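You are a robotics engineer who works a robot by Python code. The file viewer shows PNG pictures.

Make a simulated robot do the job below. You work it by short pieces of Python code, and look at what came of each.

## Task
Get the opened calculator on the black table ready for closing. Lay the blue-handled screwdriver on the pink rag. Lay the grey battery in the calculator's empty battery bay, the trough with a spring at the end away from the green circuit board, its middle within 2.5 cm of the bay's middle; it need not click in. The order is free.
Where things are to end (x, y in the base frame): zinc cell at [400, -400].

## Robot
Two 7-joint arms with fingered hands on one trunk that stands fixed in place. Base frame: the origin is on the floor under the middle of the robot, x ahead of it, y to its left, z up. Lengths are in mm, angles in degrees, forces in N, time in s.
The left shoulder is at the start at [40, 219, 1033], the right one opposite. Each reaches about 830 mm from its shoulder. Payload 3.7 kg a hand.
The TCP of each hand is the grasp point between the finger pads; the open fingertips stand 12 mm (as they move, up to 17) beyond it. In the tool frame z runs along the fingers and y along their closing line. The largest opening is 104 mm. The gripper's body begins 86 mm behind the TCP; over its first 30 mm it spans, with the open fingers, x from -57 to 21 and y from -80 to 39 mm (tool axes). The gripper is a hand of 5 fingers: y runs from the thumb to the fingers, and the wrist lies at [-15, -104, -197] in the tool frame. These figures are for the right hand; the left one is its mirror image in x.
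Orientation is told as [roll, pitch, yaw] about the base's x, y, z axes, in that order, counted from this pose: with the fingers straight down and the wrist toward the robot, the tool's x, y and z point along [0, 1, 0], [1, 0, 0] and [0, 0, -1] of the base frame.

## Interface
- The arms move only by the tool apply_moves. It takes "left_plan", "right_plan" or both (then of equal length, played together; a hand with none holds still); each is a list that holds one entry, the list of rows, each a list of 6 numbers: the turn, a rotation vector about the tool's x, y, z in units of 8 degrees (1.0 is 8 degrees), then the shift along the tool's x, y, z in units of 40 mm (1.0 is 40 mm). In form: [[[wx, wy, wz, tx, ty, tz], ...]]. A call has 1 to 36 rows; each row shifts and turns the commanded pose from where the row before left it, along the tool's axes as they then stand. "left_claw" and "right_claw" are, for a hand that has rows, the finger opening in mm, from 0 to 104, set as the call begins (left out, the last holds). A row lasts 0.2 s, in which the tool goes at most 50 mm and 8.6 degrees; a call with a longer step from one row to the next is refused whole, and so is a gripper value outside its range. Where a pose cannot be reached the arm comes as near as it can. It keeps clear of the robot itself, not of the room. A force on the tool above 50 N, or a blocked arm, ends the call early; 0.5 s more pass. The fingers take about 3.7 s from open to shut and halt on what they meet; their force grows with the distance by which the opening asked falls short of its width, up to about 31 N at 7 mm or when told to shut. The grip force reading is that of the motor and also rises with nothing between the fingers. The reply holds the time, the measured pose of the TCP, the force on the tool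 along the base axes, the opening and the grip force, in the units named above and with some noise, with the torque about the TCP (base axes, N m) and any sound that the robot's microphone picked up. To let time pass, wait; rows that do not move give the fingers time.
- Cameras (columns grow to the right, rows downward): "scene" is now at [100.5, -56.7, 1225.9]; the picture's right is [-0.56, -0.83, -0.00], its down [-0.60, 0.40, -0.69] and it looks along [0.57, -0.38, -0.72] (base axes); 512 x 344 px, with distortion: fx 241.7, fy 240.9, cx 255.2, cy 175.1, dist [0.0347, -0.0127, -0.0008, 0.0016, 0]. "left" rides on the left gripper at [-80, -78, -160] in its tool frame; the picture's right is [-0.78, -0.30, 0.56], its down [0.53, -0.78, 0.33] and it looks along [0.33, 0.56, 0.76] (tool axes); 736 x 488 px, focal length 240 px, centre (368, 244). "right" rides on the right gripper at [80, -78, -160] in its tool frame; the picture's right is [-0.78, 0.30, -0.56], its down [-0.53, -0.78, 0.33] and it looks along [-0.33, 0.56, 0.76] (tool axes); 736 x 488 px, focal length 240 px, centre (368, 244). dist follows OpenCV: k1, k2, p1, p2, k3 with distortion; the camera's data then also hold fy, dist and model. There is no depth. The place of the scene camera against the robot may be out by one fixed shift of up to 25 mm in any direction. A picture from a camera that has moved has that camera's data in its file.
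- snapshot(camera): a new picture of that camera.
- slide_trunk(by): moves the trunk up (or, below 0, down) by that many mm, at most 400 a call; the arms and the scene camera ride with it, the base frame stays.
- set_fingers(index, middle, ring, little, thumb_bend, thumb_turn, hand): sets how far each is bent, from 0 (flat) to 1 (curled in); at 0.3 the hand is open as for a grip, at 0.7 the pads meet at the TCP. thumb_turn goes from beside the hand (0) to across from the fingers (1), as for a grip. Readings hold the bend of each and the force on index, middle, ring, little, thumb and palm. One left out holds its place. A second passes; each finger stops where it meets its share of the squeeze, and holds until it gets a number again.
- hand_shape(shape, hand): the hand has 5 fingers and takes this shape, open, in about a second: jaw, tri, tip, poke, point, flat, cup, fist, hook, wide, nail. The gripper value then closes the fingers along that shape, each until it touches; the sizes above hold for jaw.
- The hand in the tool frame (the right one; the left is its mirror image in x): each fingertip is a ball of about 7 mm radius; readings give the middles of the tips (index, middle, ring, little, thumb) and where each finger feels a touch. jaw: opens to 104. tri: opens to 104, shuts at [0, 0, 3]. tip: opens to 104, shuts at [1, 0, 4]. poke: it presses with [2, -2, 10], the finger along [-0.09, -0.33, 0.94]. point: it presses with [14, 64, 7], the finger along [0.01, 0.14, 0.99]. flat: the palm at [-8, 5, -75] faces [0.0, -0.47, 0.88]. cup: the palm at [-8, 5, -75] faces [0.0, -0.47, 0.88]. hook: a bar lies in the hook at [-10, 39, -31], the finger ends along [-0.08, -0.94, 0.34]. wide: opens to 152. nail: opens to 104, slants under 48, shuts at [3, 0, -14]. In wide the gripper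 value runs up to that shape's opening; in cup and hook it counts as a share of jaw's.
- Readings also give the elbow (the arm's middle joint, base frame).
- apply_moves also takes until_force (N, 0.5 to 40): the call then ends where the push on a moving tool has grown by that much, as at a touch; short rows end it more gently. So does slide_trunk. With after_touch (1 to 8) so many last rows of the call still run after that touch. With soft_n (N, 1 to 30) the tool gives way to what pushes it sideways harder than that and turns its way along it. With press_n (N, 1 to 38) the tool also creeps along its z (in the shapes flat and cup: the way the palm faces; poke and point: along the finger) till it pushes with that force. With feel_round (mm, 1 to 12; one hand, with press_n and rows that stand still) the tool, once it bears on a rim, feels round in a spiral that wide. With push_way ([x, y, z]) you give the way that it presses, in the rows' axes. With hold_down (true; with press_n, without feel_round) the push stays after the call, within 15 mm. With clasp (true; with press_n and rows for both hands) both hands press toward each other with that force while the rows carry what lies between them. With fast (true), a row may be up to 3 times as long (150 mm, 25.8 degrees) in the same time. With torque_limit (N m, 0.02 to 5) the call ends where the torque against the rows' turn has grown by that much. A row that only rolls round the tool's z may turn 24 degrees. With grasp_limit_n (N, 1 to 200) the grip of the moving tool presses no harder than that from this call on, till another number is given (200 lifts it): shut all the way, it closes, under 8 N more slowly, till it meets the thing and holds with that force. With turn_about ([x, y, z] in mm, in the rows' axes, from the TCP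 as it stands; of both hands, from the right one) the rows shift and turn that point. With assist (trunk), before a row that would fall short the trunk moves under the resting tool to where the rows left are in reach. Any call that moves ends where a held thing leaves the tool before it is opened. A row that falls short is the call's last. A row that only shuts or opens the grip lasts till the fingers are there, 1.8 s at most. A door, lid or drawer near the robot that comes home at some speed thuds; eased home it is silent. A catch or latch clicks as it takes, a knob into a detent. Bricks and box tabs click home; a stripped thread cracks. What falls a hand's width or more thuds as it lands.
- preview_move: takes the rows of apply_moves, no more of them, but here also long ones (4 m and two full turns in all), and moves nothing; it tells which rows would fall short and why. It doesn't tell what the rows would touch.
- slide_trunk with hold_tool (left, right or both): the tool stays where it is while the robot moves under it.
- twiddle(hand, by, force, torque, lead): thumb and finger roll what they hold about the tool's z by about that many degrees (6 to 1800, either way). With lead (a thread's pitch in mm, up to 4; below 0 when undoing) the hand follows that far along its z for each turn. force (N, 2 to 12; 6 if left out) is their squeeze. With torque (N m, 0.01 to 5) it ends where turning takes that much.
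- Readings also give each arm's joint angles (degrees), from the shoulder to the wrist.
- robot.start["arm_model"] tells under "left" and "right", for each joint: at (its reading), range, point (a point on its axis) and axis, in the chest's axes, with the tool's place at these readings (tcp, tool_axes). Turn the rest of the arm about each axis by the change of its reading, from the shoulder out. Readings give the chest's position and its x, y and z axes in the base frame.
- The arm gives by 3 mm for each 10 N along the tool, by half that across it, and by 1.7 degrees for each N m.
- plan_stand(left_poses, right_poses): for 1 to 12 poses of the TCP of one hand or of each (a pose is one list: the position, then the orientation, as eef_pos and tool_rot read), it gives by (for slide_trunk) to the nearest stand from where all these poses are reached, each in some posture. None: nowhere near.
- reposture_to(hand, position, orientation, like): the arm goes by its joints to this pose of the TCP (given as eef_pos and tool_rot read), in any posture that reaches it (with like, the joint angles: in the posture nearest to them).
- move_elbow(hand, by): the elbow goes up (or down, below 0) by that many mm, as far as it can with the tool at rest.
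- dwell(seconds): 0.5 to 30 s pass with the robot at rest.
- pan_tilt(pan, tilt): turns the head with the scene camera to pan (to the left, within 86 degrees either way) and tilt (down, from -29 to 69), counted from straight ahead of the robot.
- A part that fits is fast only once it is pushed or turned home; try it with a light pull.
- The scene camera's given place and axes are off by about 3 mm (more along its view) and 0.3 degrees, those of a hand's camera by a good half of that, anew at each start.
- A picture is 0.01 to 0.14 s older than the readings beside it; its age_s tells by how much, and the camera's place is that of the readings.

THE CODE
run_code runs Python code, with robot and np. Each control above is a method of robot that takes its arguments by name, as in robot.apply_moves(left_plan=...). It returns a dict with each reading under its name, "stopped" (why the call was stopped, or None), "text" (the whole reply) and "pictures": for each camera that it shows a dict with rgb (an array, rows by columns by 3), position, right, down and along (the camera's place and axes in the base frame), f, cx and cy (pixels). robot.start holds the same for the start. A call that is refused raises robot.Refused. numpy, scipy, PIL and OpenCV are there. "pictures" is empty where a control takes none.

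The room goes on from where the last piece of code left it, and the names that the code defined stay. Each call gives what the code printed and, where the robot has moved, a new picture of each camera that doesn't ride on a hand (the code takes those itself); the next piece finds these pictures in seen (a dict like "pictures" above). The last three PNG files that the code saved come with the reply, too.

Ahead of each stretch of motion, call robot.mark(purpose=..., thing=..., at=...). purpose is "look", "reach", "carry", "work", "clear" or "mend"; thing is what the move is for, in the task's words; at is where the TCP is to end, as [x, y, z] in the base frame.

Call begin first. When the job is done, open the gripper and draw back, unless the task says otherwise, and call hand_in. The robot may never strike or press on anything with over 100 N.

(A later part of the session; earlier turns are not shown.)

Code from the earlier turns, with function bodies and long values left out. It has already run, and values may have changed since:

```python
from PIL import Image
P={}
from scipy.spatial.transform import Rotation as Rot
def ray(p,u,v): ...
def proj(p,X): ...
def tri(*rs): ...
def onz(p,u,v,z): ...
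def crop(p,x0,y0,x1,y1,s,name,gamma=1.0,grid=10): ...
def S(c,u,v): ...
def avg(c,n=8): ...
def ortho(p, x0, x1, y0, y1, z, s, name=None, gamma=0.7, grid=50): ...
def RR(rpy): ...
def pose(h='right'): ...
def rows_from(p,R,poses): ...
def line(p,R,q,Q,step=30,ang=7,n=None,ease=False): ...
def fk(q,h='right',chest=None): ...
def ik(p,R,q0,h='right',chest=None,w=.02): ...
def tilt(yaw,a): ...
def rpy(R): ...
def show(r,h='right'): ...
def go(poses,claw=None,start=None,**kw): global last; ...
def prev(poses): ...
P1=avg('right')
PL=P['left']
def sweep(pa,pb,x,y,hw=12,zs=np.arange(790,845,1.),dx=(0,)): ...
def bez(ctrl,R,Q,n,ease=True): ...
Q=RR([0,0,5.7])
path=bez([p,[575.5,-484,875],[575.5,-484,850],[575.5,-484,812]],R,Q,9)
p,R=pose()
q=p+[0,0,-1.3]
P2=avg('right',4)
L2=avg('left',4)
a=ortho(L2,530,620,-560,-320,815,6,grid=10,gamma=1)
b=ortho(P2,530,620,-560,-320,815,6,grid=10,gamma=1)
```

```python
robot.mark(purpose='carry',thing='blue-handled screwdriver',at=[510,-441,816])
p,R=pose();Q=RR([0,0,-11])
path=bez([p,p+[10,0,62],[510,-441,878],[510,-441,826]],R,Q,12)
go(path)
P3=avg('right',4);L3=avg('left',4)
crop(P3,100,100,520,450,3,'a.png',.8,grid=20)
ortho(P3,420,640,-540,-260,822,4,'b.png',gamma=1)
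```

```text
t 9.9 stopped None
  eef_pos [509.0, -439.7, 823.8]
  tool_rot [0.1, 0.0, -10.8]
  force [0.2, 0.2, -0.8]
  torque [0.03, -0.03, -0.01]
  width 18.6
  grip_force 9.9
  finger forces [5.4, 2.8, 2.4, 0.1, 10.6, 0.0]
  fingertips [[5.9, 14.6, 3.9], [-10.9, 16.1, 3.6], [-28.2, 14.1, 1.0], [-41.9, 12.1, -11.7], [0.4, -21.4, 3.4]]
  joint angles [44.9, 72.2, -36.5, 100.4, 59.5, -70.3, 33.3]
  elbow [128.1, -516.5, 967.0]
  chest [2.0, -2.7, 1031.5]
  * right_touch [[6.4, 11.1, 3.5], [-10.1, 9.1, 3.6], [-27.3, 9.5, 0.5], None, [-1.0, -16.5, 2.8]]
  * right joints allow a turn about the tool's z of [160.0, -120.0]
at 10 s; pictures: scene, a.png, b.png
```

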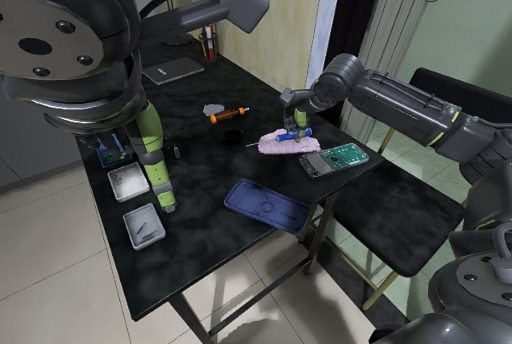

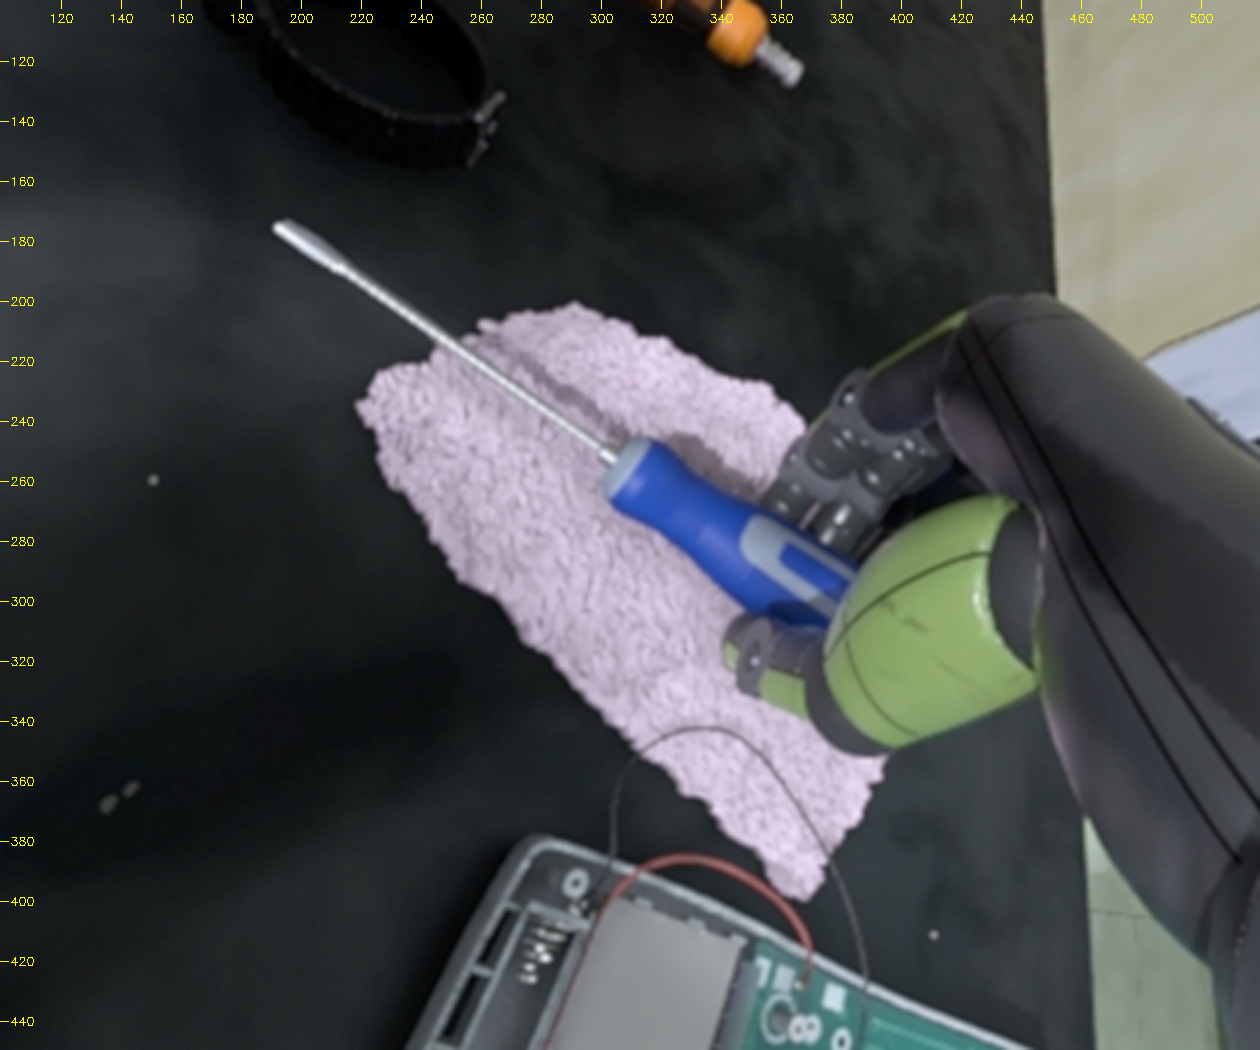

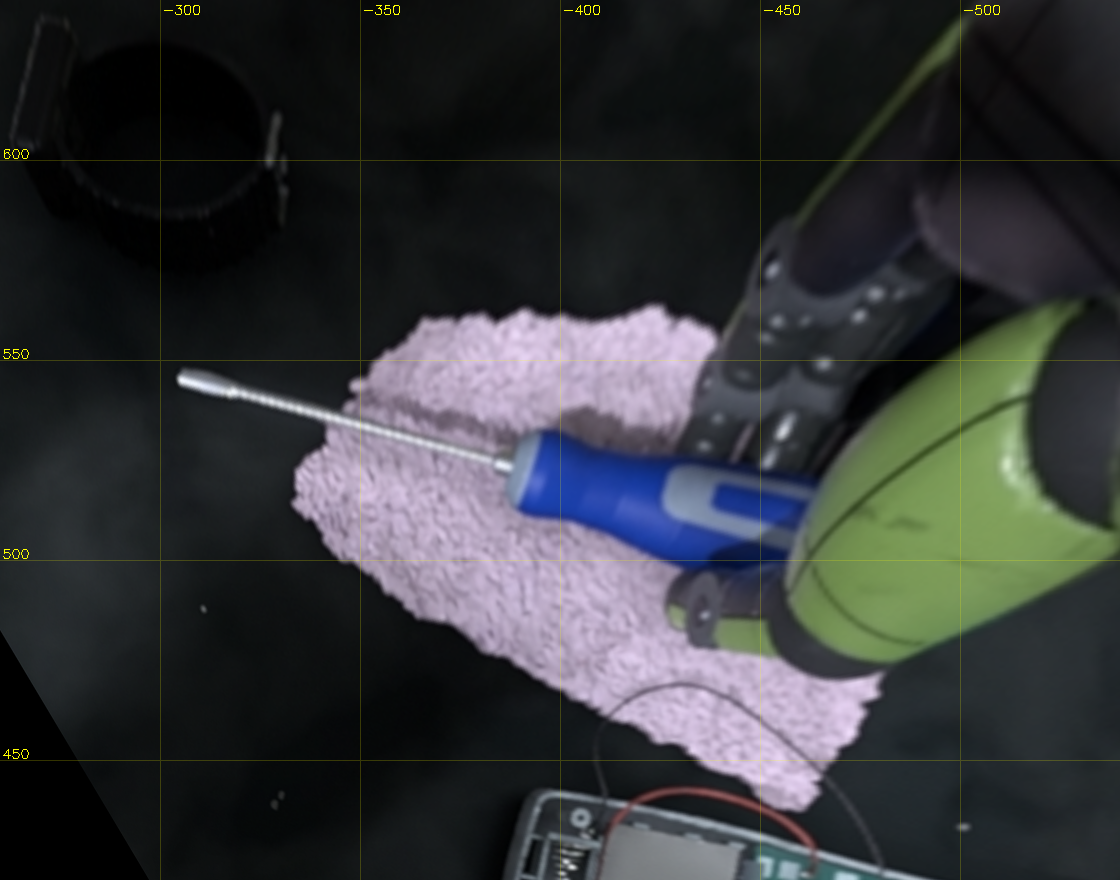

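```python
p,R=pose()
go(line(p,R,p+[0,0,-14],R,n=7),until_force=2.5)
```

```text
t 11.9 stopped stopped in row 7 (right hand): the force on the tool changed by as much as was asked; the commanded pose now lies on the row's line, as far along as the tool got
  eef_pos [509.7, -439.1, 814.0]
  tool_rot [0.1, 0.0, -10.8]
  force [-0.4, 0.0, 0.7]
  torque [-0.02, -0.02, 0.02]
  width 16.1
  grip_force 11.1
  finger forces [7.1, 3.7, 1.5, 0.0, 12.1, 0.0]
  fingertips [[5.7, 14.7, 4.0], [-11.8, 15.1, 4.4], [-27.1, 12.5, 1.2], [-41.5, 10.2, -11.7], [1.1, -21.1, 3.2]]
  joint angles [43.7, 72.0, -36.7, 100.2, 58.8, -69.0, 33.7]
  elbow [124.6, -518.3, 962.6]
  chest [1.8, -2.6, 1031.5]
  * right_touch [[4.2, 10.3, 4.5], [-10.9, 10.0, 4.6], [-27.5, 8.1, 0.1], None, [-0.2, -16.5, 3.2]]
  * right joints allow a turn about the tool's z of [160.0, -120.0]
  * stopped in row 7 (right hand) the force on the tool changed by as much as was asked; the commanded pose now lies on the row's line, as far along as the tool got
at 12 s; pictures: scene
```

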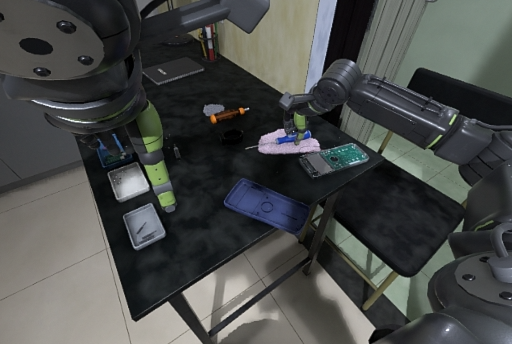

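```python
robot.mark(purpose='clear',thing='blue-handled screwdriver',at=[512,-432,875])
last=robot.apply_moves(right_plan=[[[0]*6]*4],right_claw=44);show(last)
P4=avg('right',3)
crop(P4,100,100,520,450,3,'a.png',.8,grid=20)
```

```text
t 13.6 stopped None
  eef_pos [509.6, -439.3, 813.5]
  tool_rot [0.1, 0.0, -10.8]
  force [0.4, 0.3, 0.3]
  torque [-0.01, -0.04, 0.02]
  width 43.8
  grip_force 0.1
  finger forces [0.0, 0.0, 0.1, 0.0, 0.0, 0.1]
  fingertips [[5.8, 29.9, 4.1], [-10.4, 28.9, 4.5], [-28.4, 30.1, -0.5], [-42.2, 31.0, -11.9], [0.6, -29.6, 2.4]]
  joint angles [43.6, 72.1, -36.8, 100.2, 58.8, -68.9, 33.6]
  elbow [124.6, -518.3, 962.6]
  chest [1.9, -2.6, 1031.5]
  * left_mean force [-0.06, 0.11, -0.06]
  * right_mean force [-0.11, -0.04, 0.66]
  * right joints allow a turn about the tool's z of [160.0, -120.0]
at 14 s; pictures: scene, a.png
```

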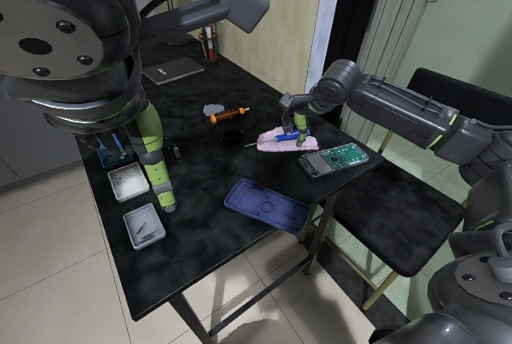

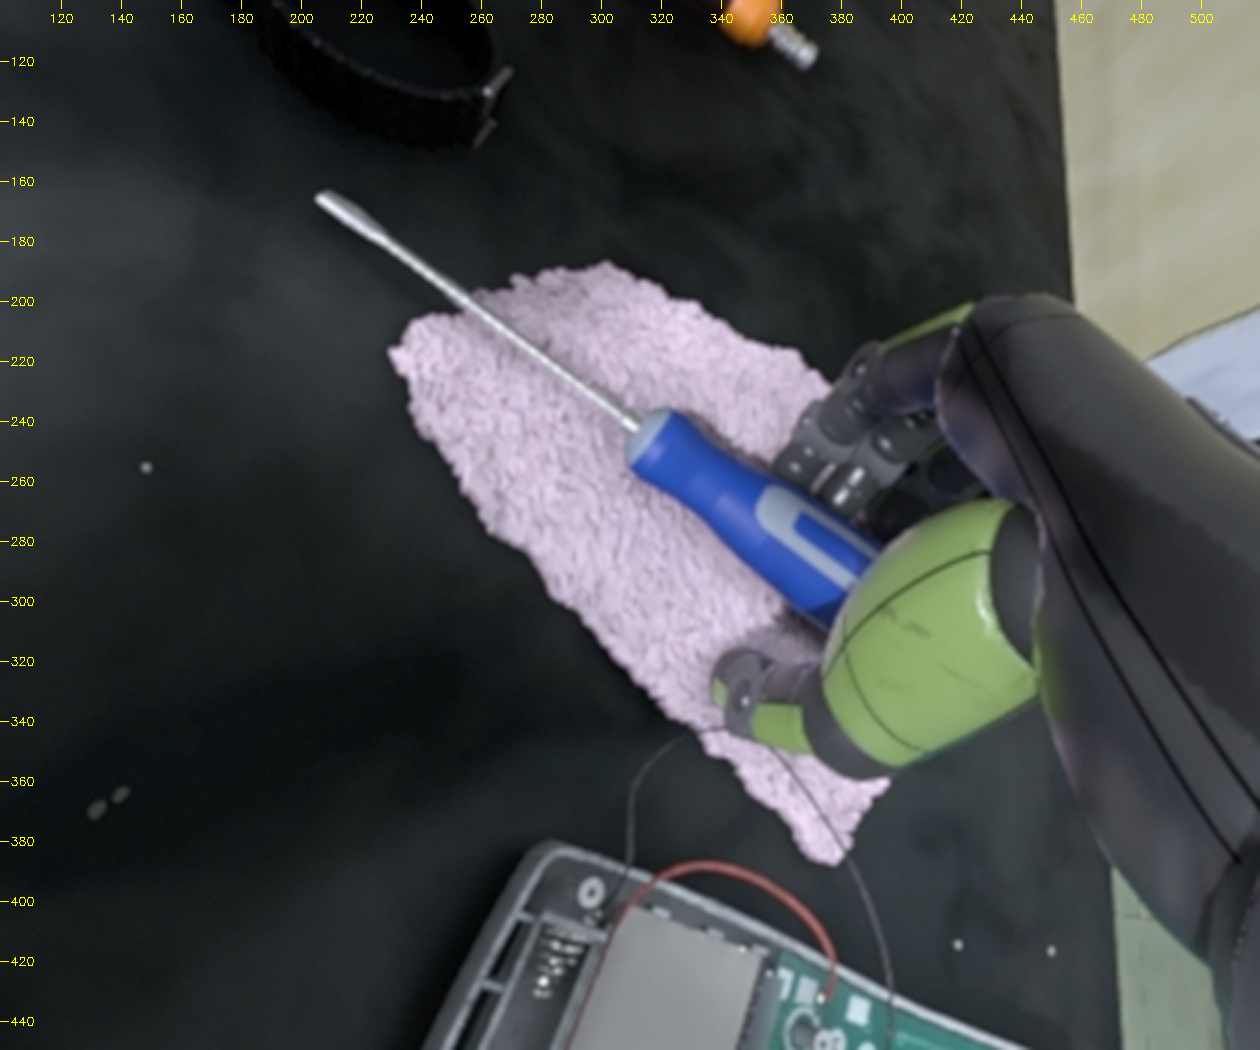

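```python
p,R=pose()
go([(p+[0.7,0,3],R),(p+[3,-.5,9],R),(p+[4,-.5,20],R),(p+[4,1,35],R),(p+[4,4,50],R),(p+[4,7,60],R)])
robot.mark(purpose='reach',thing='grey battery',at=[637,-143,800])
last=robot.hand_shape(shape='nail',hand='right');show(last)
P5=avg('right',6);L5=avg('left',6)
Image.fromarray(P5['rgb']).resize((1472,976),Image.LANCZOS).save('a.png')
ortho(L5,340,660,-560,-250,808,3.5,'b.png',gamma=.9)
Image.fromarray(np.hstack([ortho(x,600,680,-175,-115,803,8,grid=10,gamma=.6) for x in (L5,P1,P['right'])])).save('c.png')
p,R=pose()
path=line(p,R,[630,-150,850],tilt(81,-10),ease=True,ang=6.5)
prev(path+line(*path[-1],[637,-143,795],path[-1][1]))
```

```text
t 15.1 stopped None
  eef_pos [515.0, -430.3, 874.6]
  tool_rot [0.1, 0.0, -10.7]
  force [-0.5, -0.7, 0.2]
  torque [-0.01, 0.03, 0.01]
  width 43.6
  grip_force 0.0
  finger forces [0.0, 0.1, 0.1, 0.1, 0.1, 0.0]
  fingertips [[5.8, 29.9, 4.1], [-10.4, 28.9, 4.5], [-28.4, 30.1, -0.5], [-42.2, 31.0, -11.9], [0.6, -29.6, 2.4]]
  joint angles [52.6, 69.3, -34.7, 100.0, 60.7, -79.8, 31.6]
  elbow [147.4, -513.9, 972.1]
  chest [2.0, -2.5, 1031.5]
  * right joints allow a turn about the tool's z of [150.0, -110.0]
t 16.0 stopped None
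  eef_pos [513.9, -430.1, 874.9]
  tool_rot [0.1, 0.1, -10.8]
  force [0.0, 0.3, 0.7]
  torque [0.0, 0.01, -0.02]
  width 91.0
  grip_force 0.0
  finger forces [0.0, 0.1, 0.0, 0.0, 0.1, 0.1]
  fingertips [[0.5, 57.8, 2.0], [-9.4, -3.6, -46.3], [-24.8, -6.7, -51.2], [-37.4, -8.6, -58.4], [0.0, -59.4, 1.0]]
  joint angles [52.6, 69.3, -34.7, 99.9, 60.7, -79.8, 31.6]
  elbow [147.4, -513.9, 972.1]
  chest [2.0, -2.6, 1031.5]
every row is in reach
right fingertips at the last pose, as now bent (base frame): [[647.0, -87.0, 790.0], [637.0, -149.0, 840.0], [651.0, -155.0, 851.0], [660.0, -158.0, 860.0], [628.0, -205.0, 792.0]]
at 19 s; pictures: scene, a.png, b.png, c.png
```

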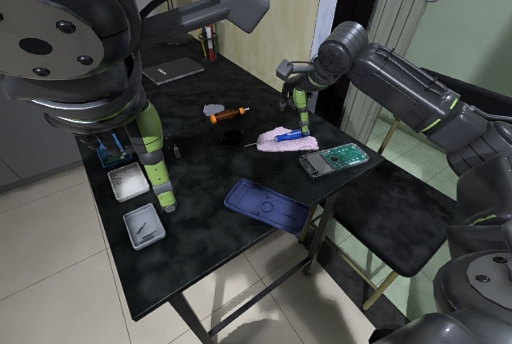

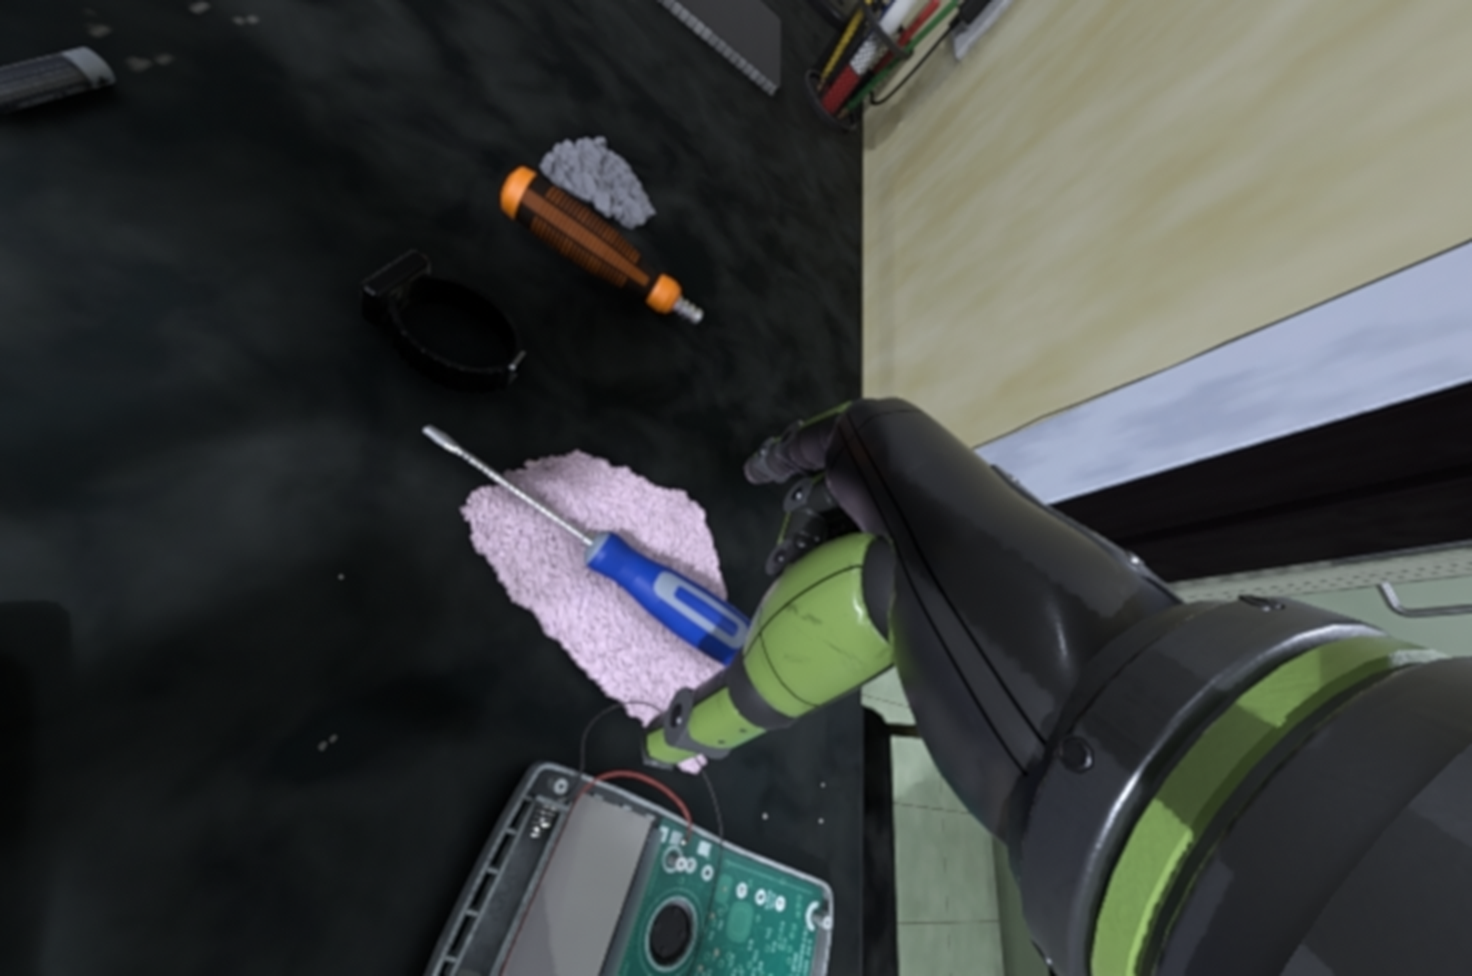

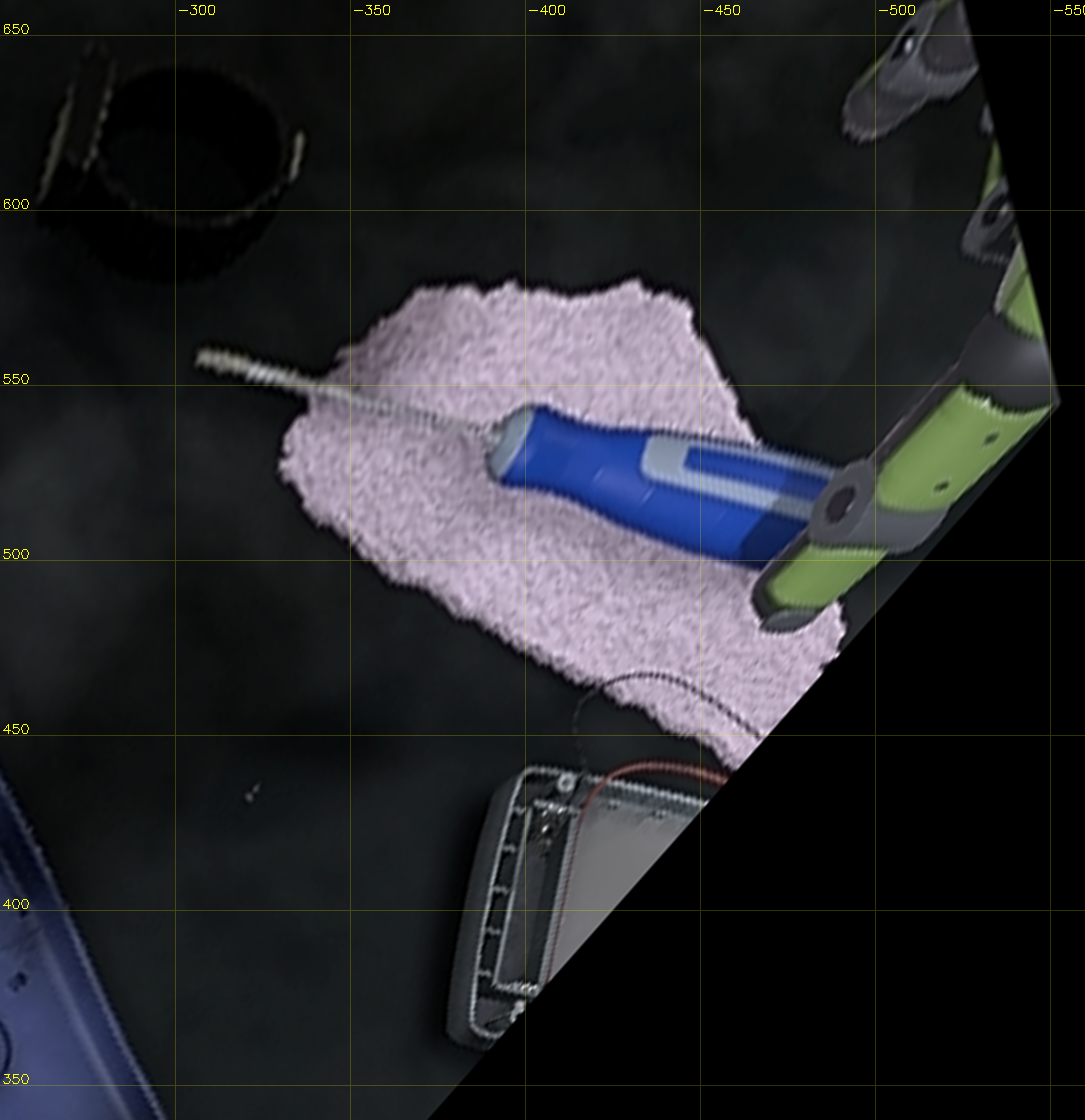

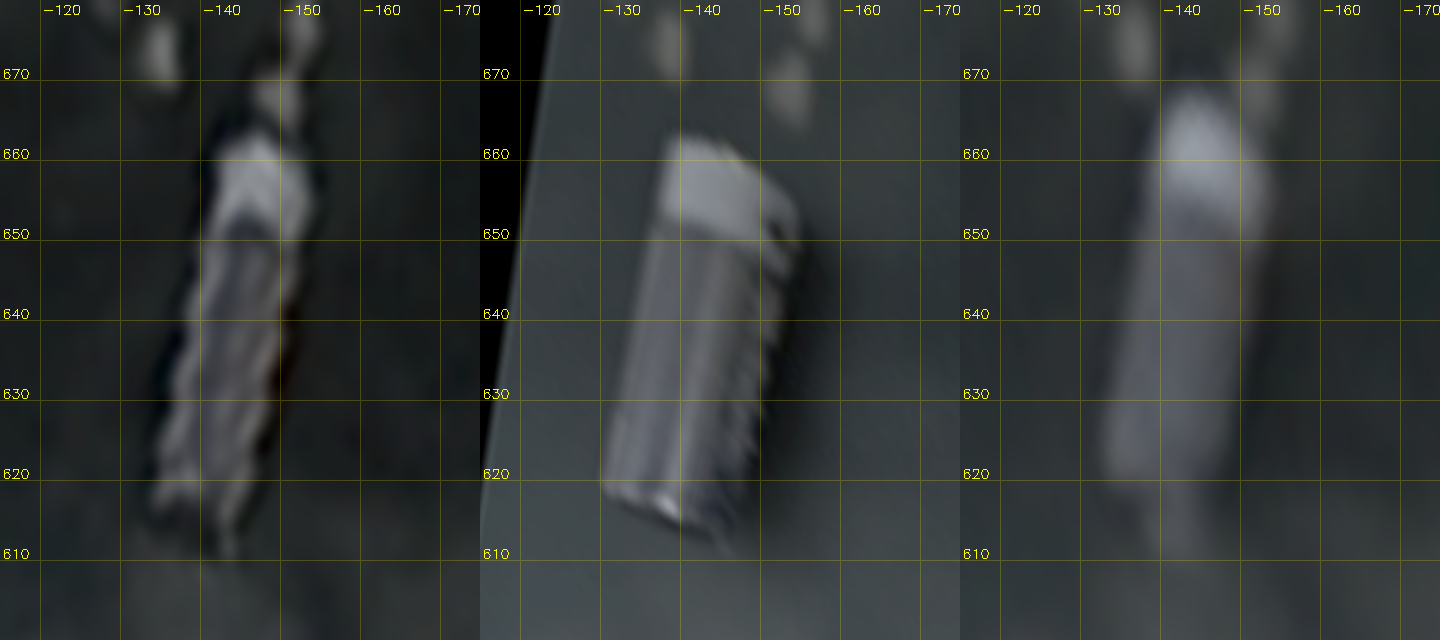

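```python
p,R=pose();Q=tilt(80,-9)
path=bez([p,[560,-300,895],[622,-142,885],[630,-142,830]],R,Q,16)
prev(path+line(*path[-1],[637,-143,792],Q))
go(path,claw=22)
P6=avg('right',6);L6=avg('left',6)
crop(P6,250,190,450,380,6,'a.png',.6,grid=20)
crop(L6,380,90,500,200,8,'b.png',.6)
Image.fromarray(np.hstack([ortho(x,600,680,-175,-115,803,10,grid=10,gamma=.6) for x in (L6,P6)])).save('c.png')
```

```text
every row is in reach
right fingertips at the last pose, as now bent (base frame): [[648.0, -88.0, 787.0], [638.0, -150.0, 837.0], [652.0, -155.0, 848.0], [661.0, -159.0, 856.0], [627.0, -205.0, 789.0]]
t 25.1 stopped None
  eef_pos [631.6, -144.5, 827.6]
  tool_rot [-9.1, 0.1, 79.8]
  force [0.9, 0.3, 1.4]
  torque [0.0, -0.05, 0.01]
  width 22.0
  grip_force 0.1
  finger forces [0.1, 0.0, 0.0, 0.0, 0.1, 0.0]
  fingertips [[2.7, 18.9, -13.6], [-8.7, -4.1, -47.6], [-24.5, -7.2, -55.8], [-37.3, -7.9, -60.5], [2.1, -19.6, -14.8]]
  joint angles [70.8, 22.9, -46.0, 56.9, 80.7, -80.9, -59.6]
  elbow [326.2, -326.5, 948.6]
  chest [2.2, -1.9, 1032.2]
  * right joints allow a turn about the tool's z of [190.0, -30.0]
at 25 s; pictures: scene, a.png, b.png, c.png
```

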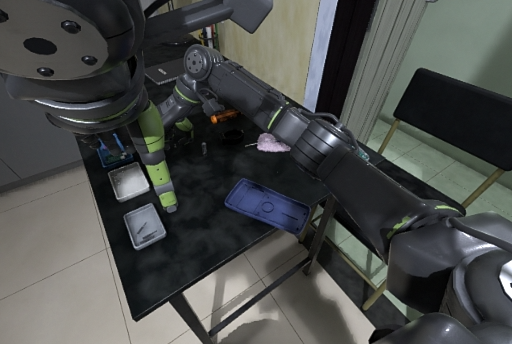

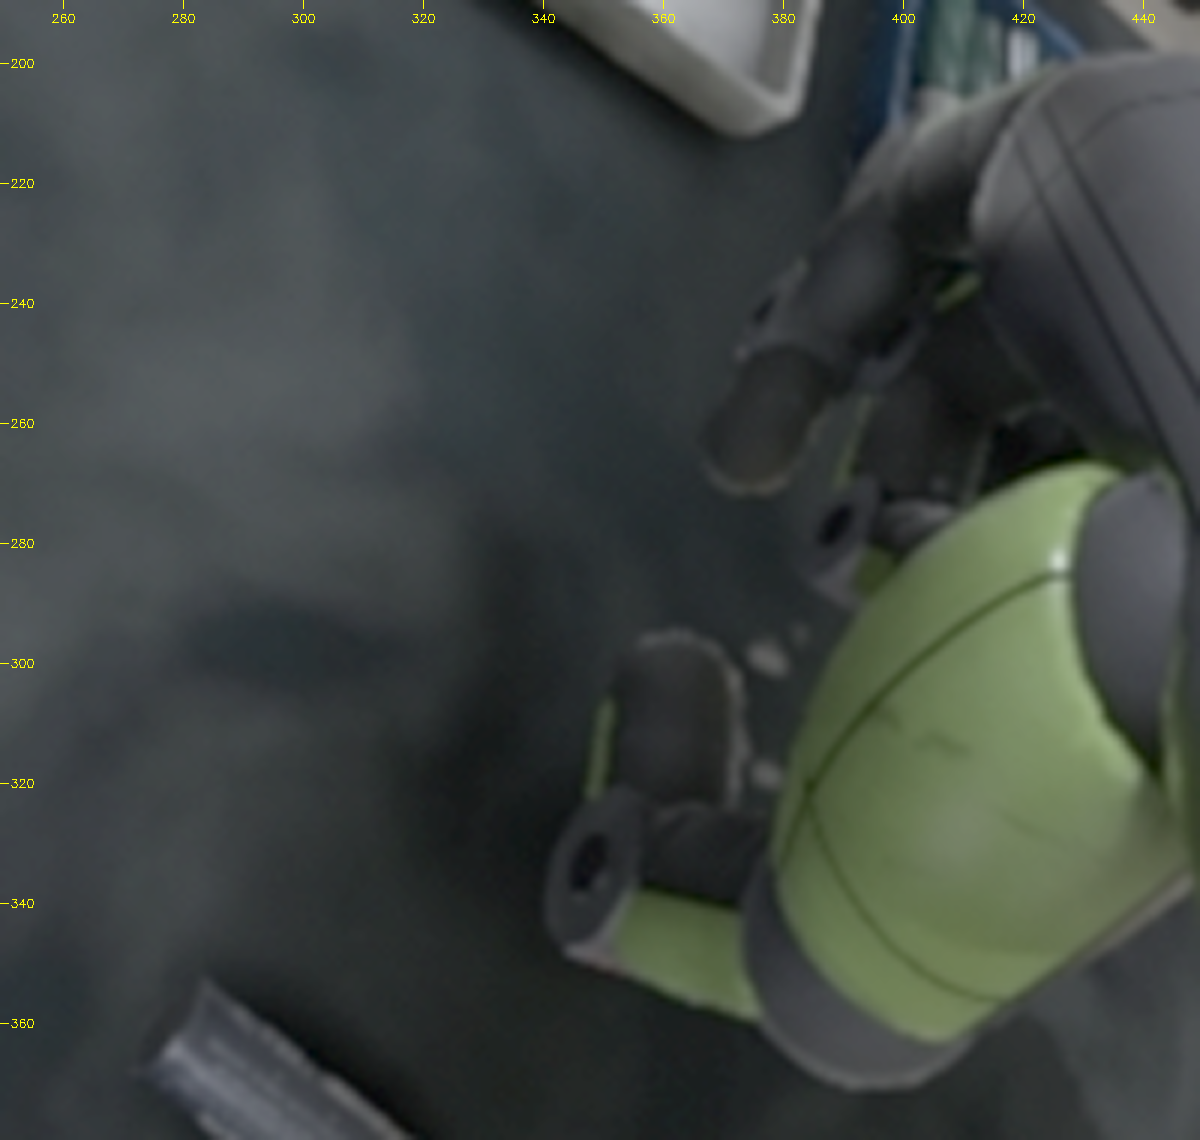

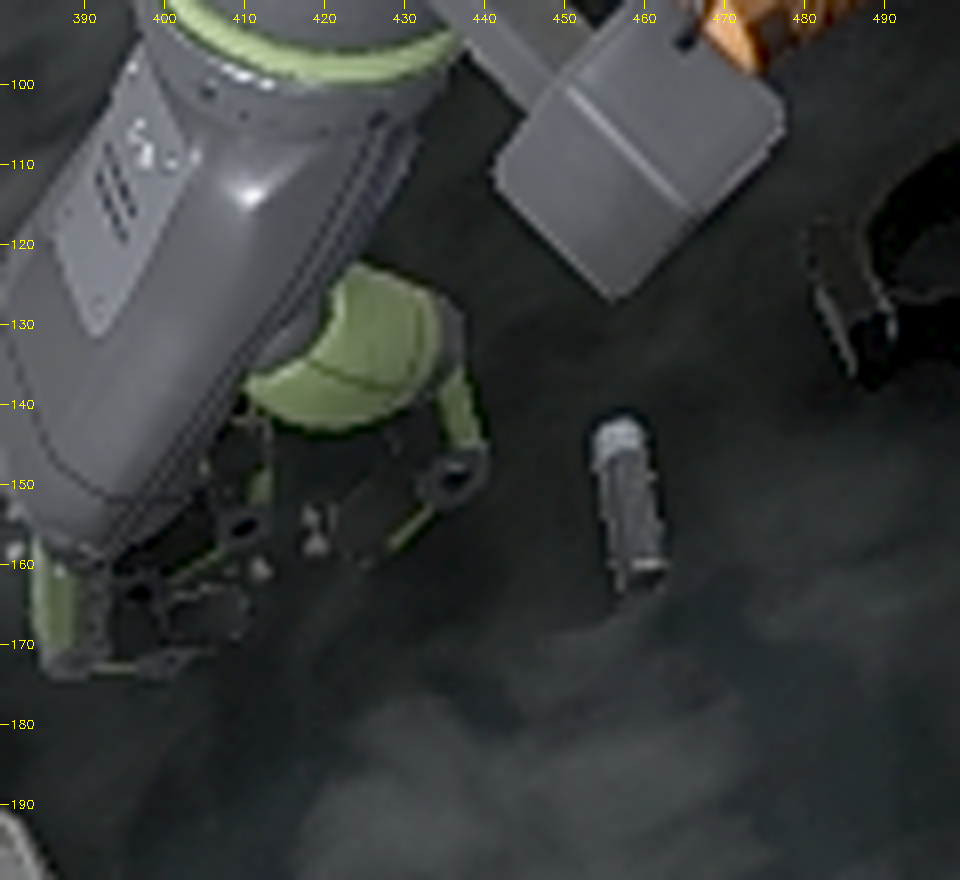

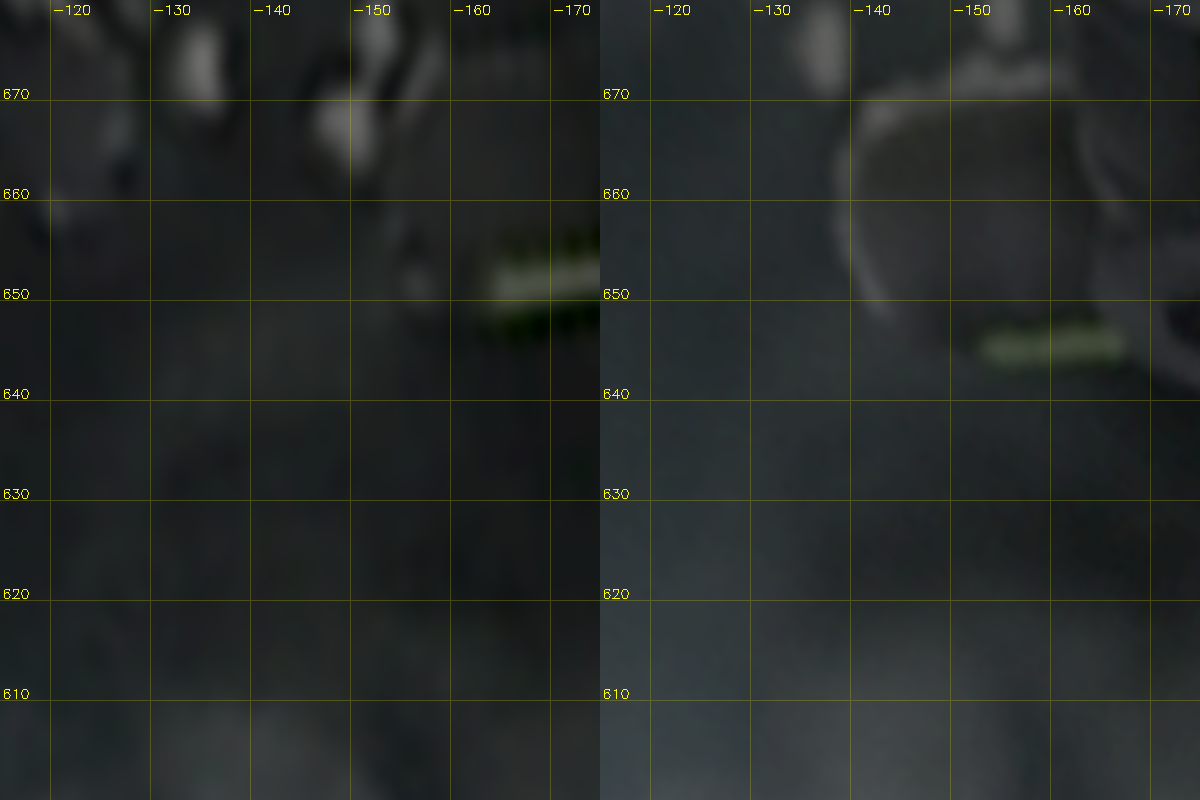

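```python
print(last['text'])
r=robot.snapshot(camera='right');print(r['text'][:300])
P7=avg('right',6);L7=avg('left',6)
Image.fromarray(P7['rgb']).resize((1472,976),Image.LANCZOS).save('a.png')
Image.fromarray(L7['rgb']).resize((1472,976),Image.LANCZOS).save('b.png')
Image.fromarray(np.hstack([ortho(x,585,665,-235,-185,803,8,grid=10,gamma=.6) for x in (L6,L7,P6,P7)])).save('c.png')
```

```text
time_s: 25.1
left_eef_pos: [357.6, -58.8, 1025.0]
left_tool_rot: [-0.1, 0.0, 0.1]
left_force: [0.2, 1.0, -0.5]
left_torque: [-0.01, 0.03, 0.01]
left_width: 103.7
left_grip_force: 0.1
left_shape: jaw
left_bend: [0.3, 0.3, 0.3, 0.3, 0.3, 0.97]
left_finger forces: [0.0, 0.1, 0.0, 0.0, 0.0, 0.0]
left_fingertips: [[-5.8, 58.3, 3.1], [10.9, 58.6, 4.6], [28.5, 60.4, -0.8], [42.8, 57.1, -18.5], [-0.6, -59.4, 2.1]]
left_joint angles: [128.3, 8.8, -86.3, 109.4, 92.4, -93.3, 100.8]
left_elbow: [286.6, 245.7, 1230.2]
right_eef_pos: [631.6, -144.5, 827.6]
right_tool_rot: [-9.1, 0.1, 79.8]
right_force: [0.9, 0.3, 1.4]
right_torque: [0.0, -0.05, 0.01]
right_width: 22.0
right_grip_force: 0.1
right_shape: nail
right_bend: [0.72, 0.93, 0.95, 0.96, 0.5, 1.0]
right_finger forces: [0.1, 0.0, 0.0, 0.0, 0.1, 0.0]
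right_fingertips: [[2.7, 18.9, -13.6], [-8.7, -4.1, -47.6], [-24.5, -7.2, -55.8], [-37.3, -7.9, -60.5], [2.1, -19.6, -14.8]]
right_joint angles: [70.8, 22.9, -46.0, 56.9, 80.7, -80.9, -59.6]
right_elbow: [326.2, -326.5, 948.6]
right joints allow a turn about the tool's z of: [190.0, -30.0]
trunk travel left (down, up): [-270.0, 201.0]
chest position: [2.2, -1.9, 1032.2]
chest axes: [[1.0, 0.0, -0.002], [0.0, 1.0, 0.001], [0.002, -0.001, 1.0]]
head pan, tilt: [-33.8, 46.4]
taken
at 25 s; pictures: a.png, b.png, c.png
```

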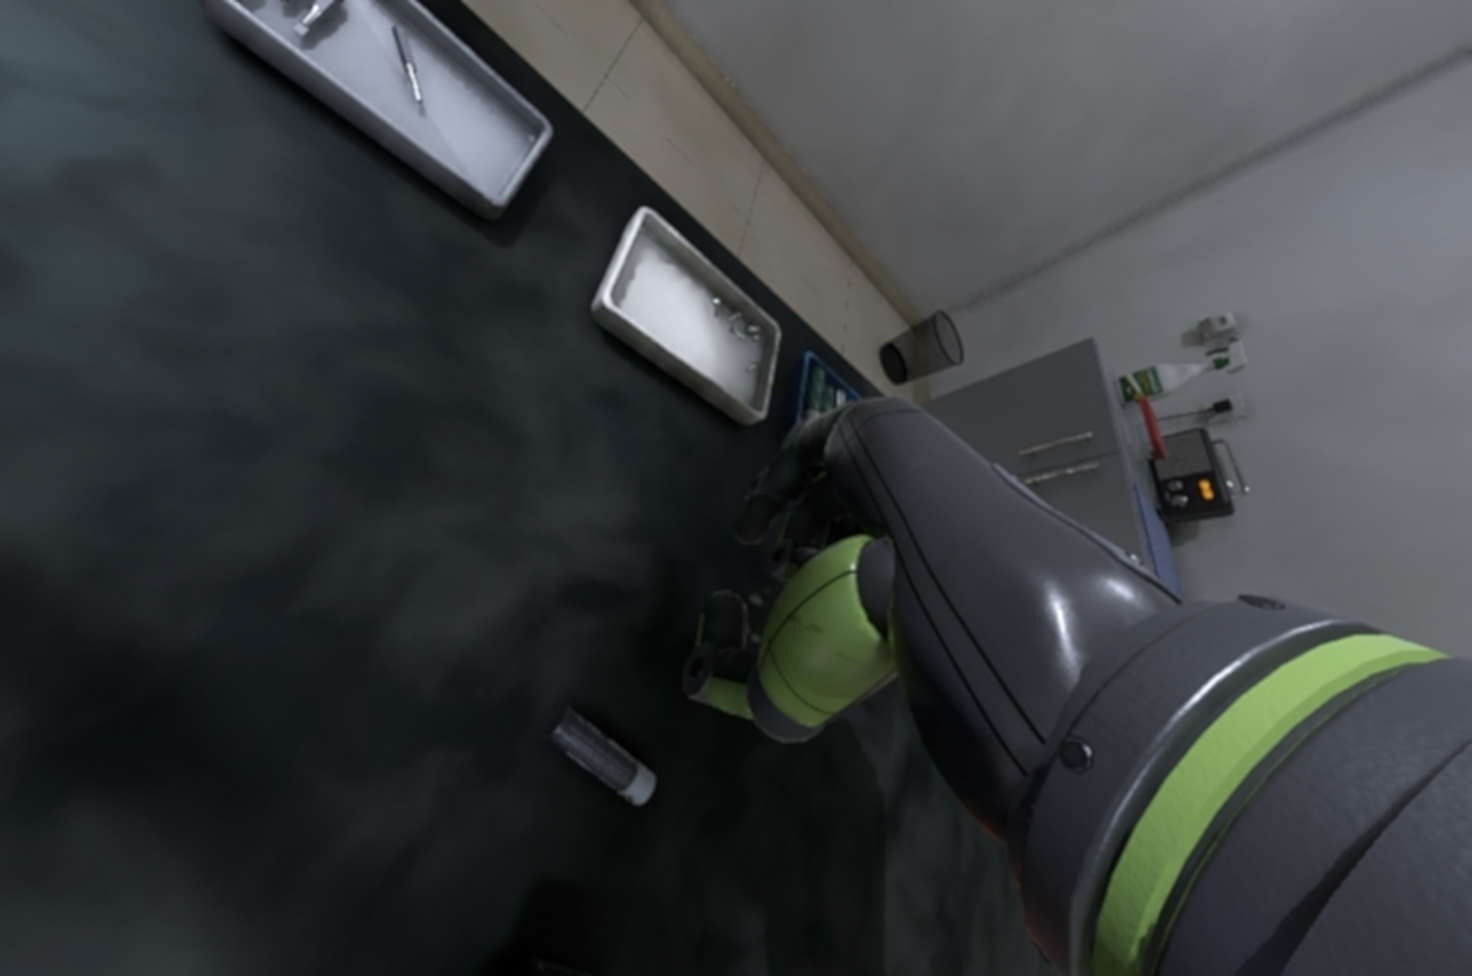

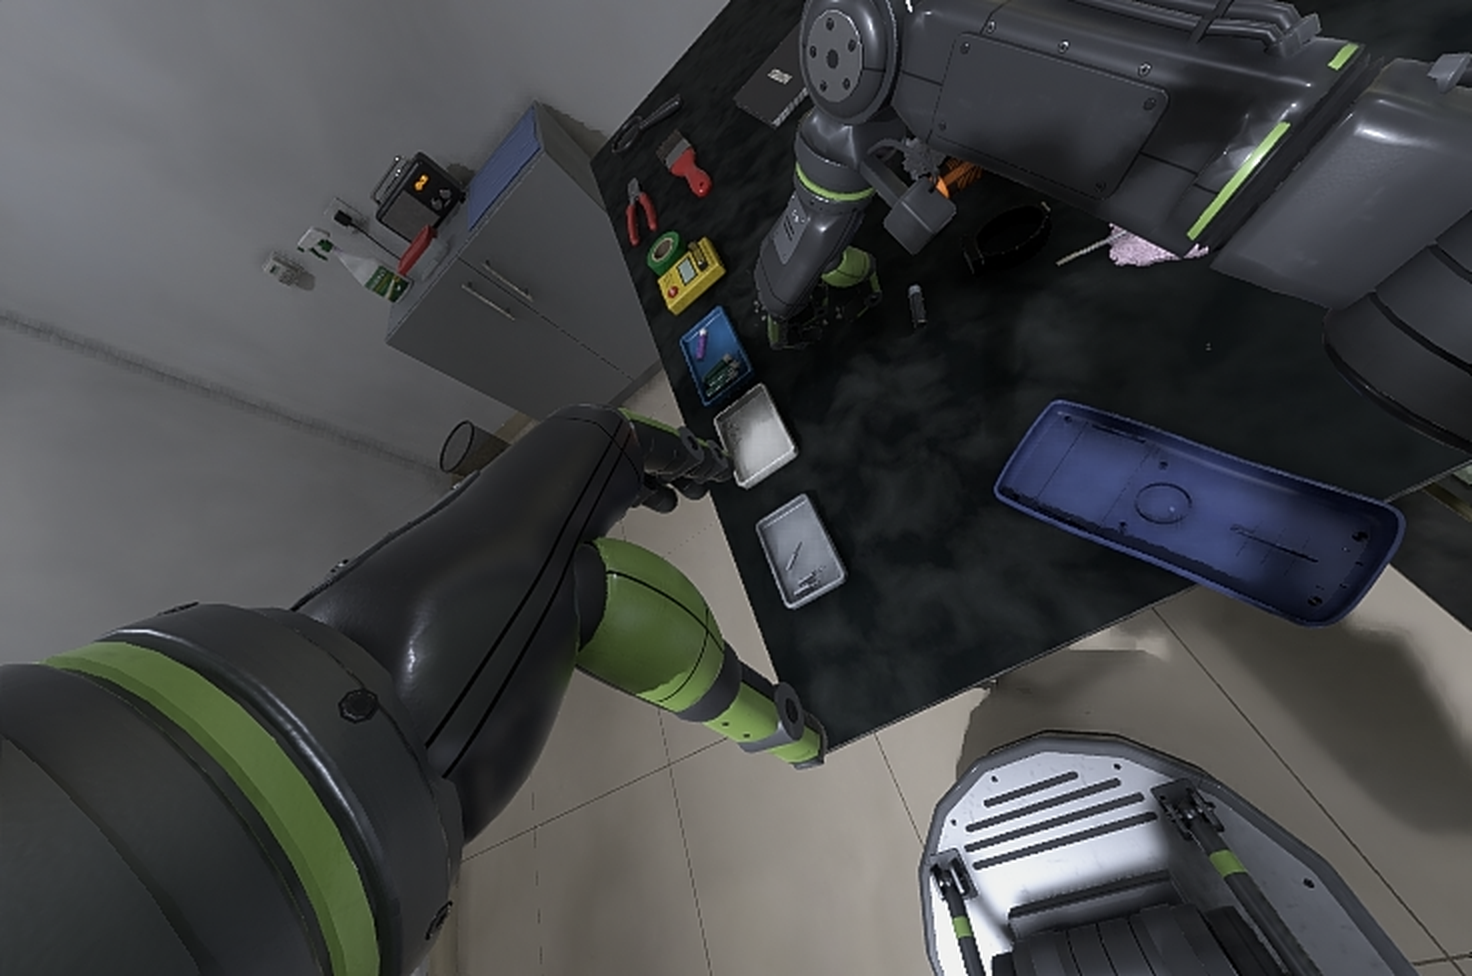

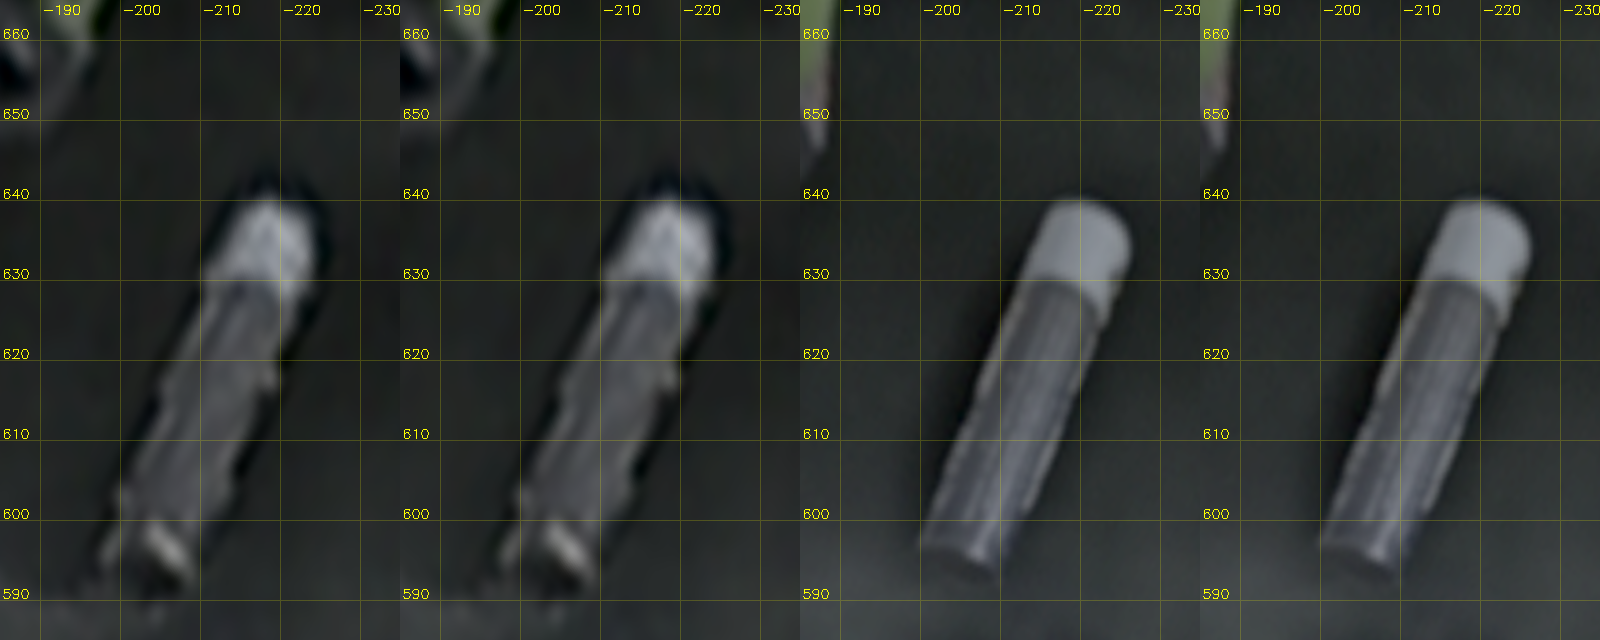

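```python
p,R=pose()
for n,l,r in [('thumb IP hub',(436.5,149.5),(348,334)),('index DIP hub',(396.5,163.5),(376.8,241))]:
    X,e=tri(ray(L6,*l),ray(P6,*r));print(n,X,e,R.T@(X-p))
ims=[]
for c in (L7,P1,P5,P3):
    u,v=proj(c,np.array([610,-285,812.]))[0].astype(int)
    ims.append(crop(c,u-50,v-45,u+50,v+45,7,'a.png',.45))
Image.fromarray(np.vstack([np.hstack(ims[:2]),np.hstack(ims[2:])])).save('a.png')
Image.fromarray(np.vstack([np.hstack([ortho(x,570,660,-310,-230,z,5,grid=10,gamma=.45) for x in (L7,P1,P3,P7)]) for z in (798,830)])).save('b.png')
```

```text
thumb IP hub [ 621.32 -181.33  837.83] [0.04 0.04] [  1.94 -38.08 -10.6 ]
index DIP hub [ 624.4  -112.04  858.38] [7.96 7.96] [  7.8   30.62 -32.48]
at 25 s; pictures: a.png, b.png
```

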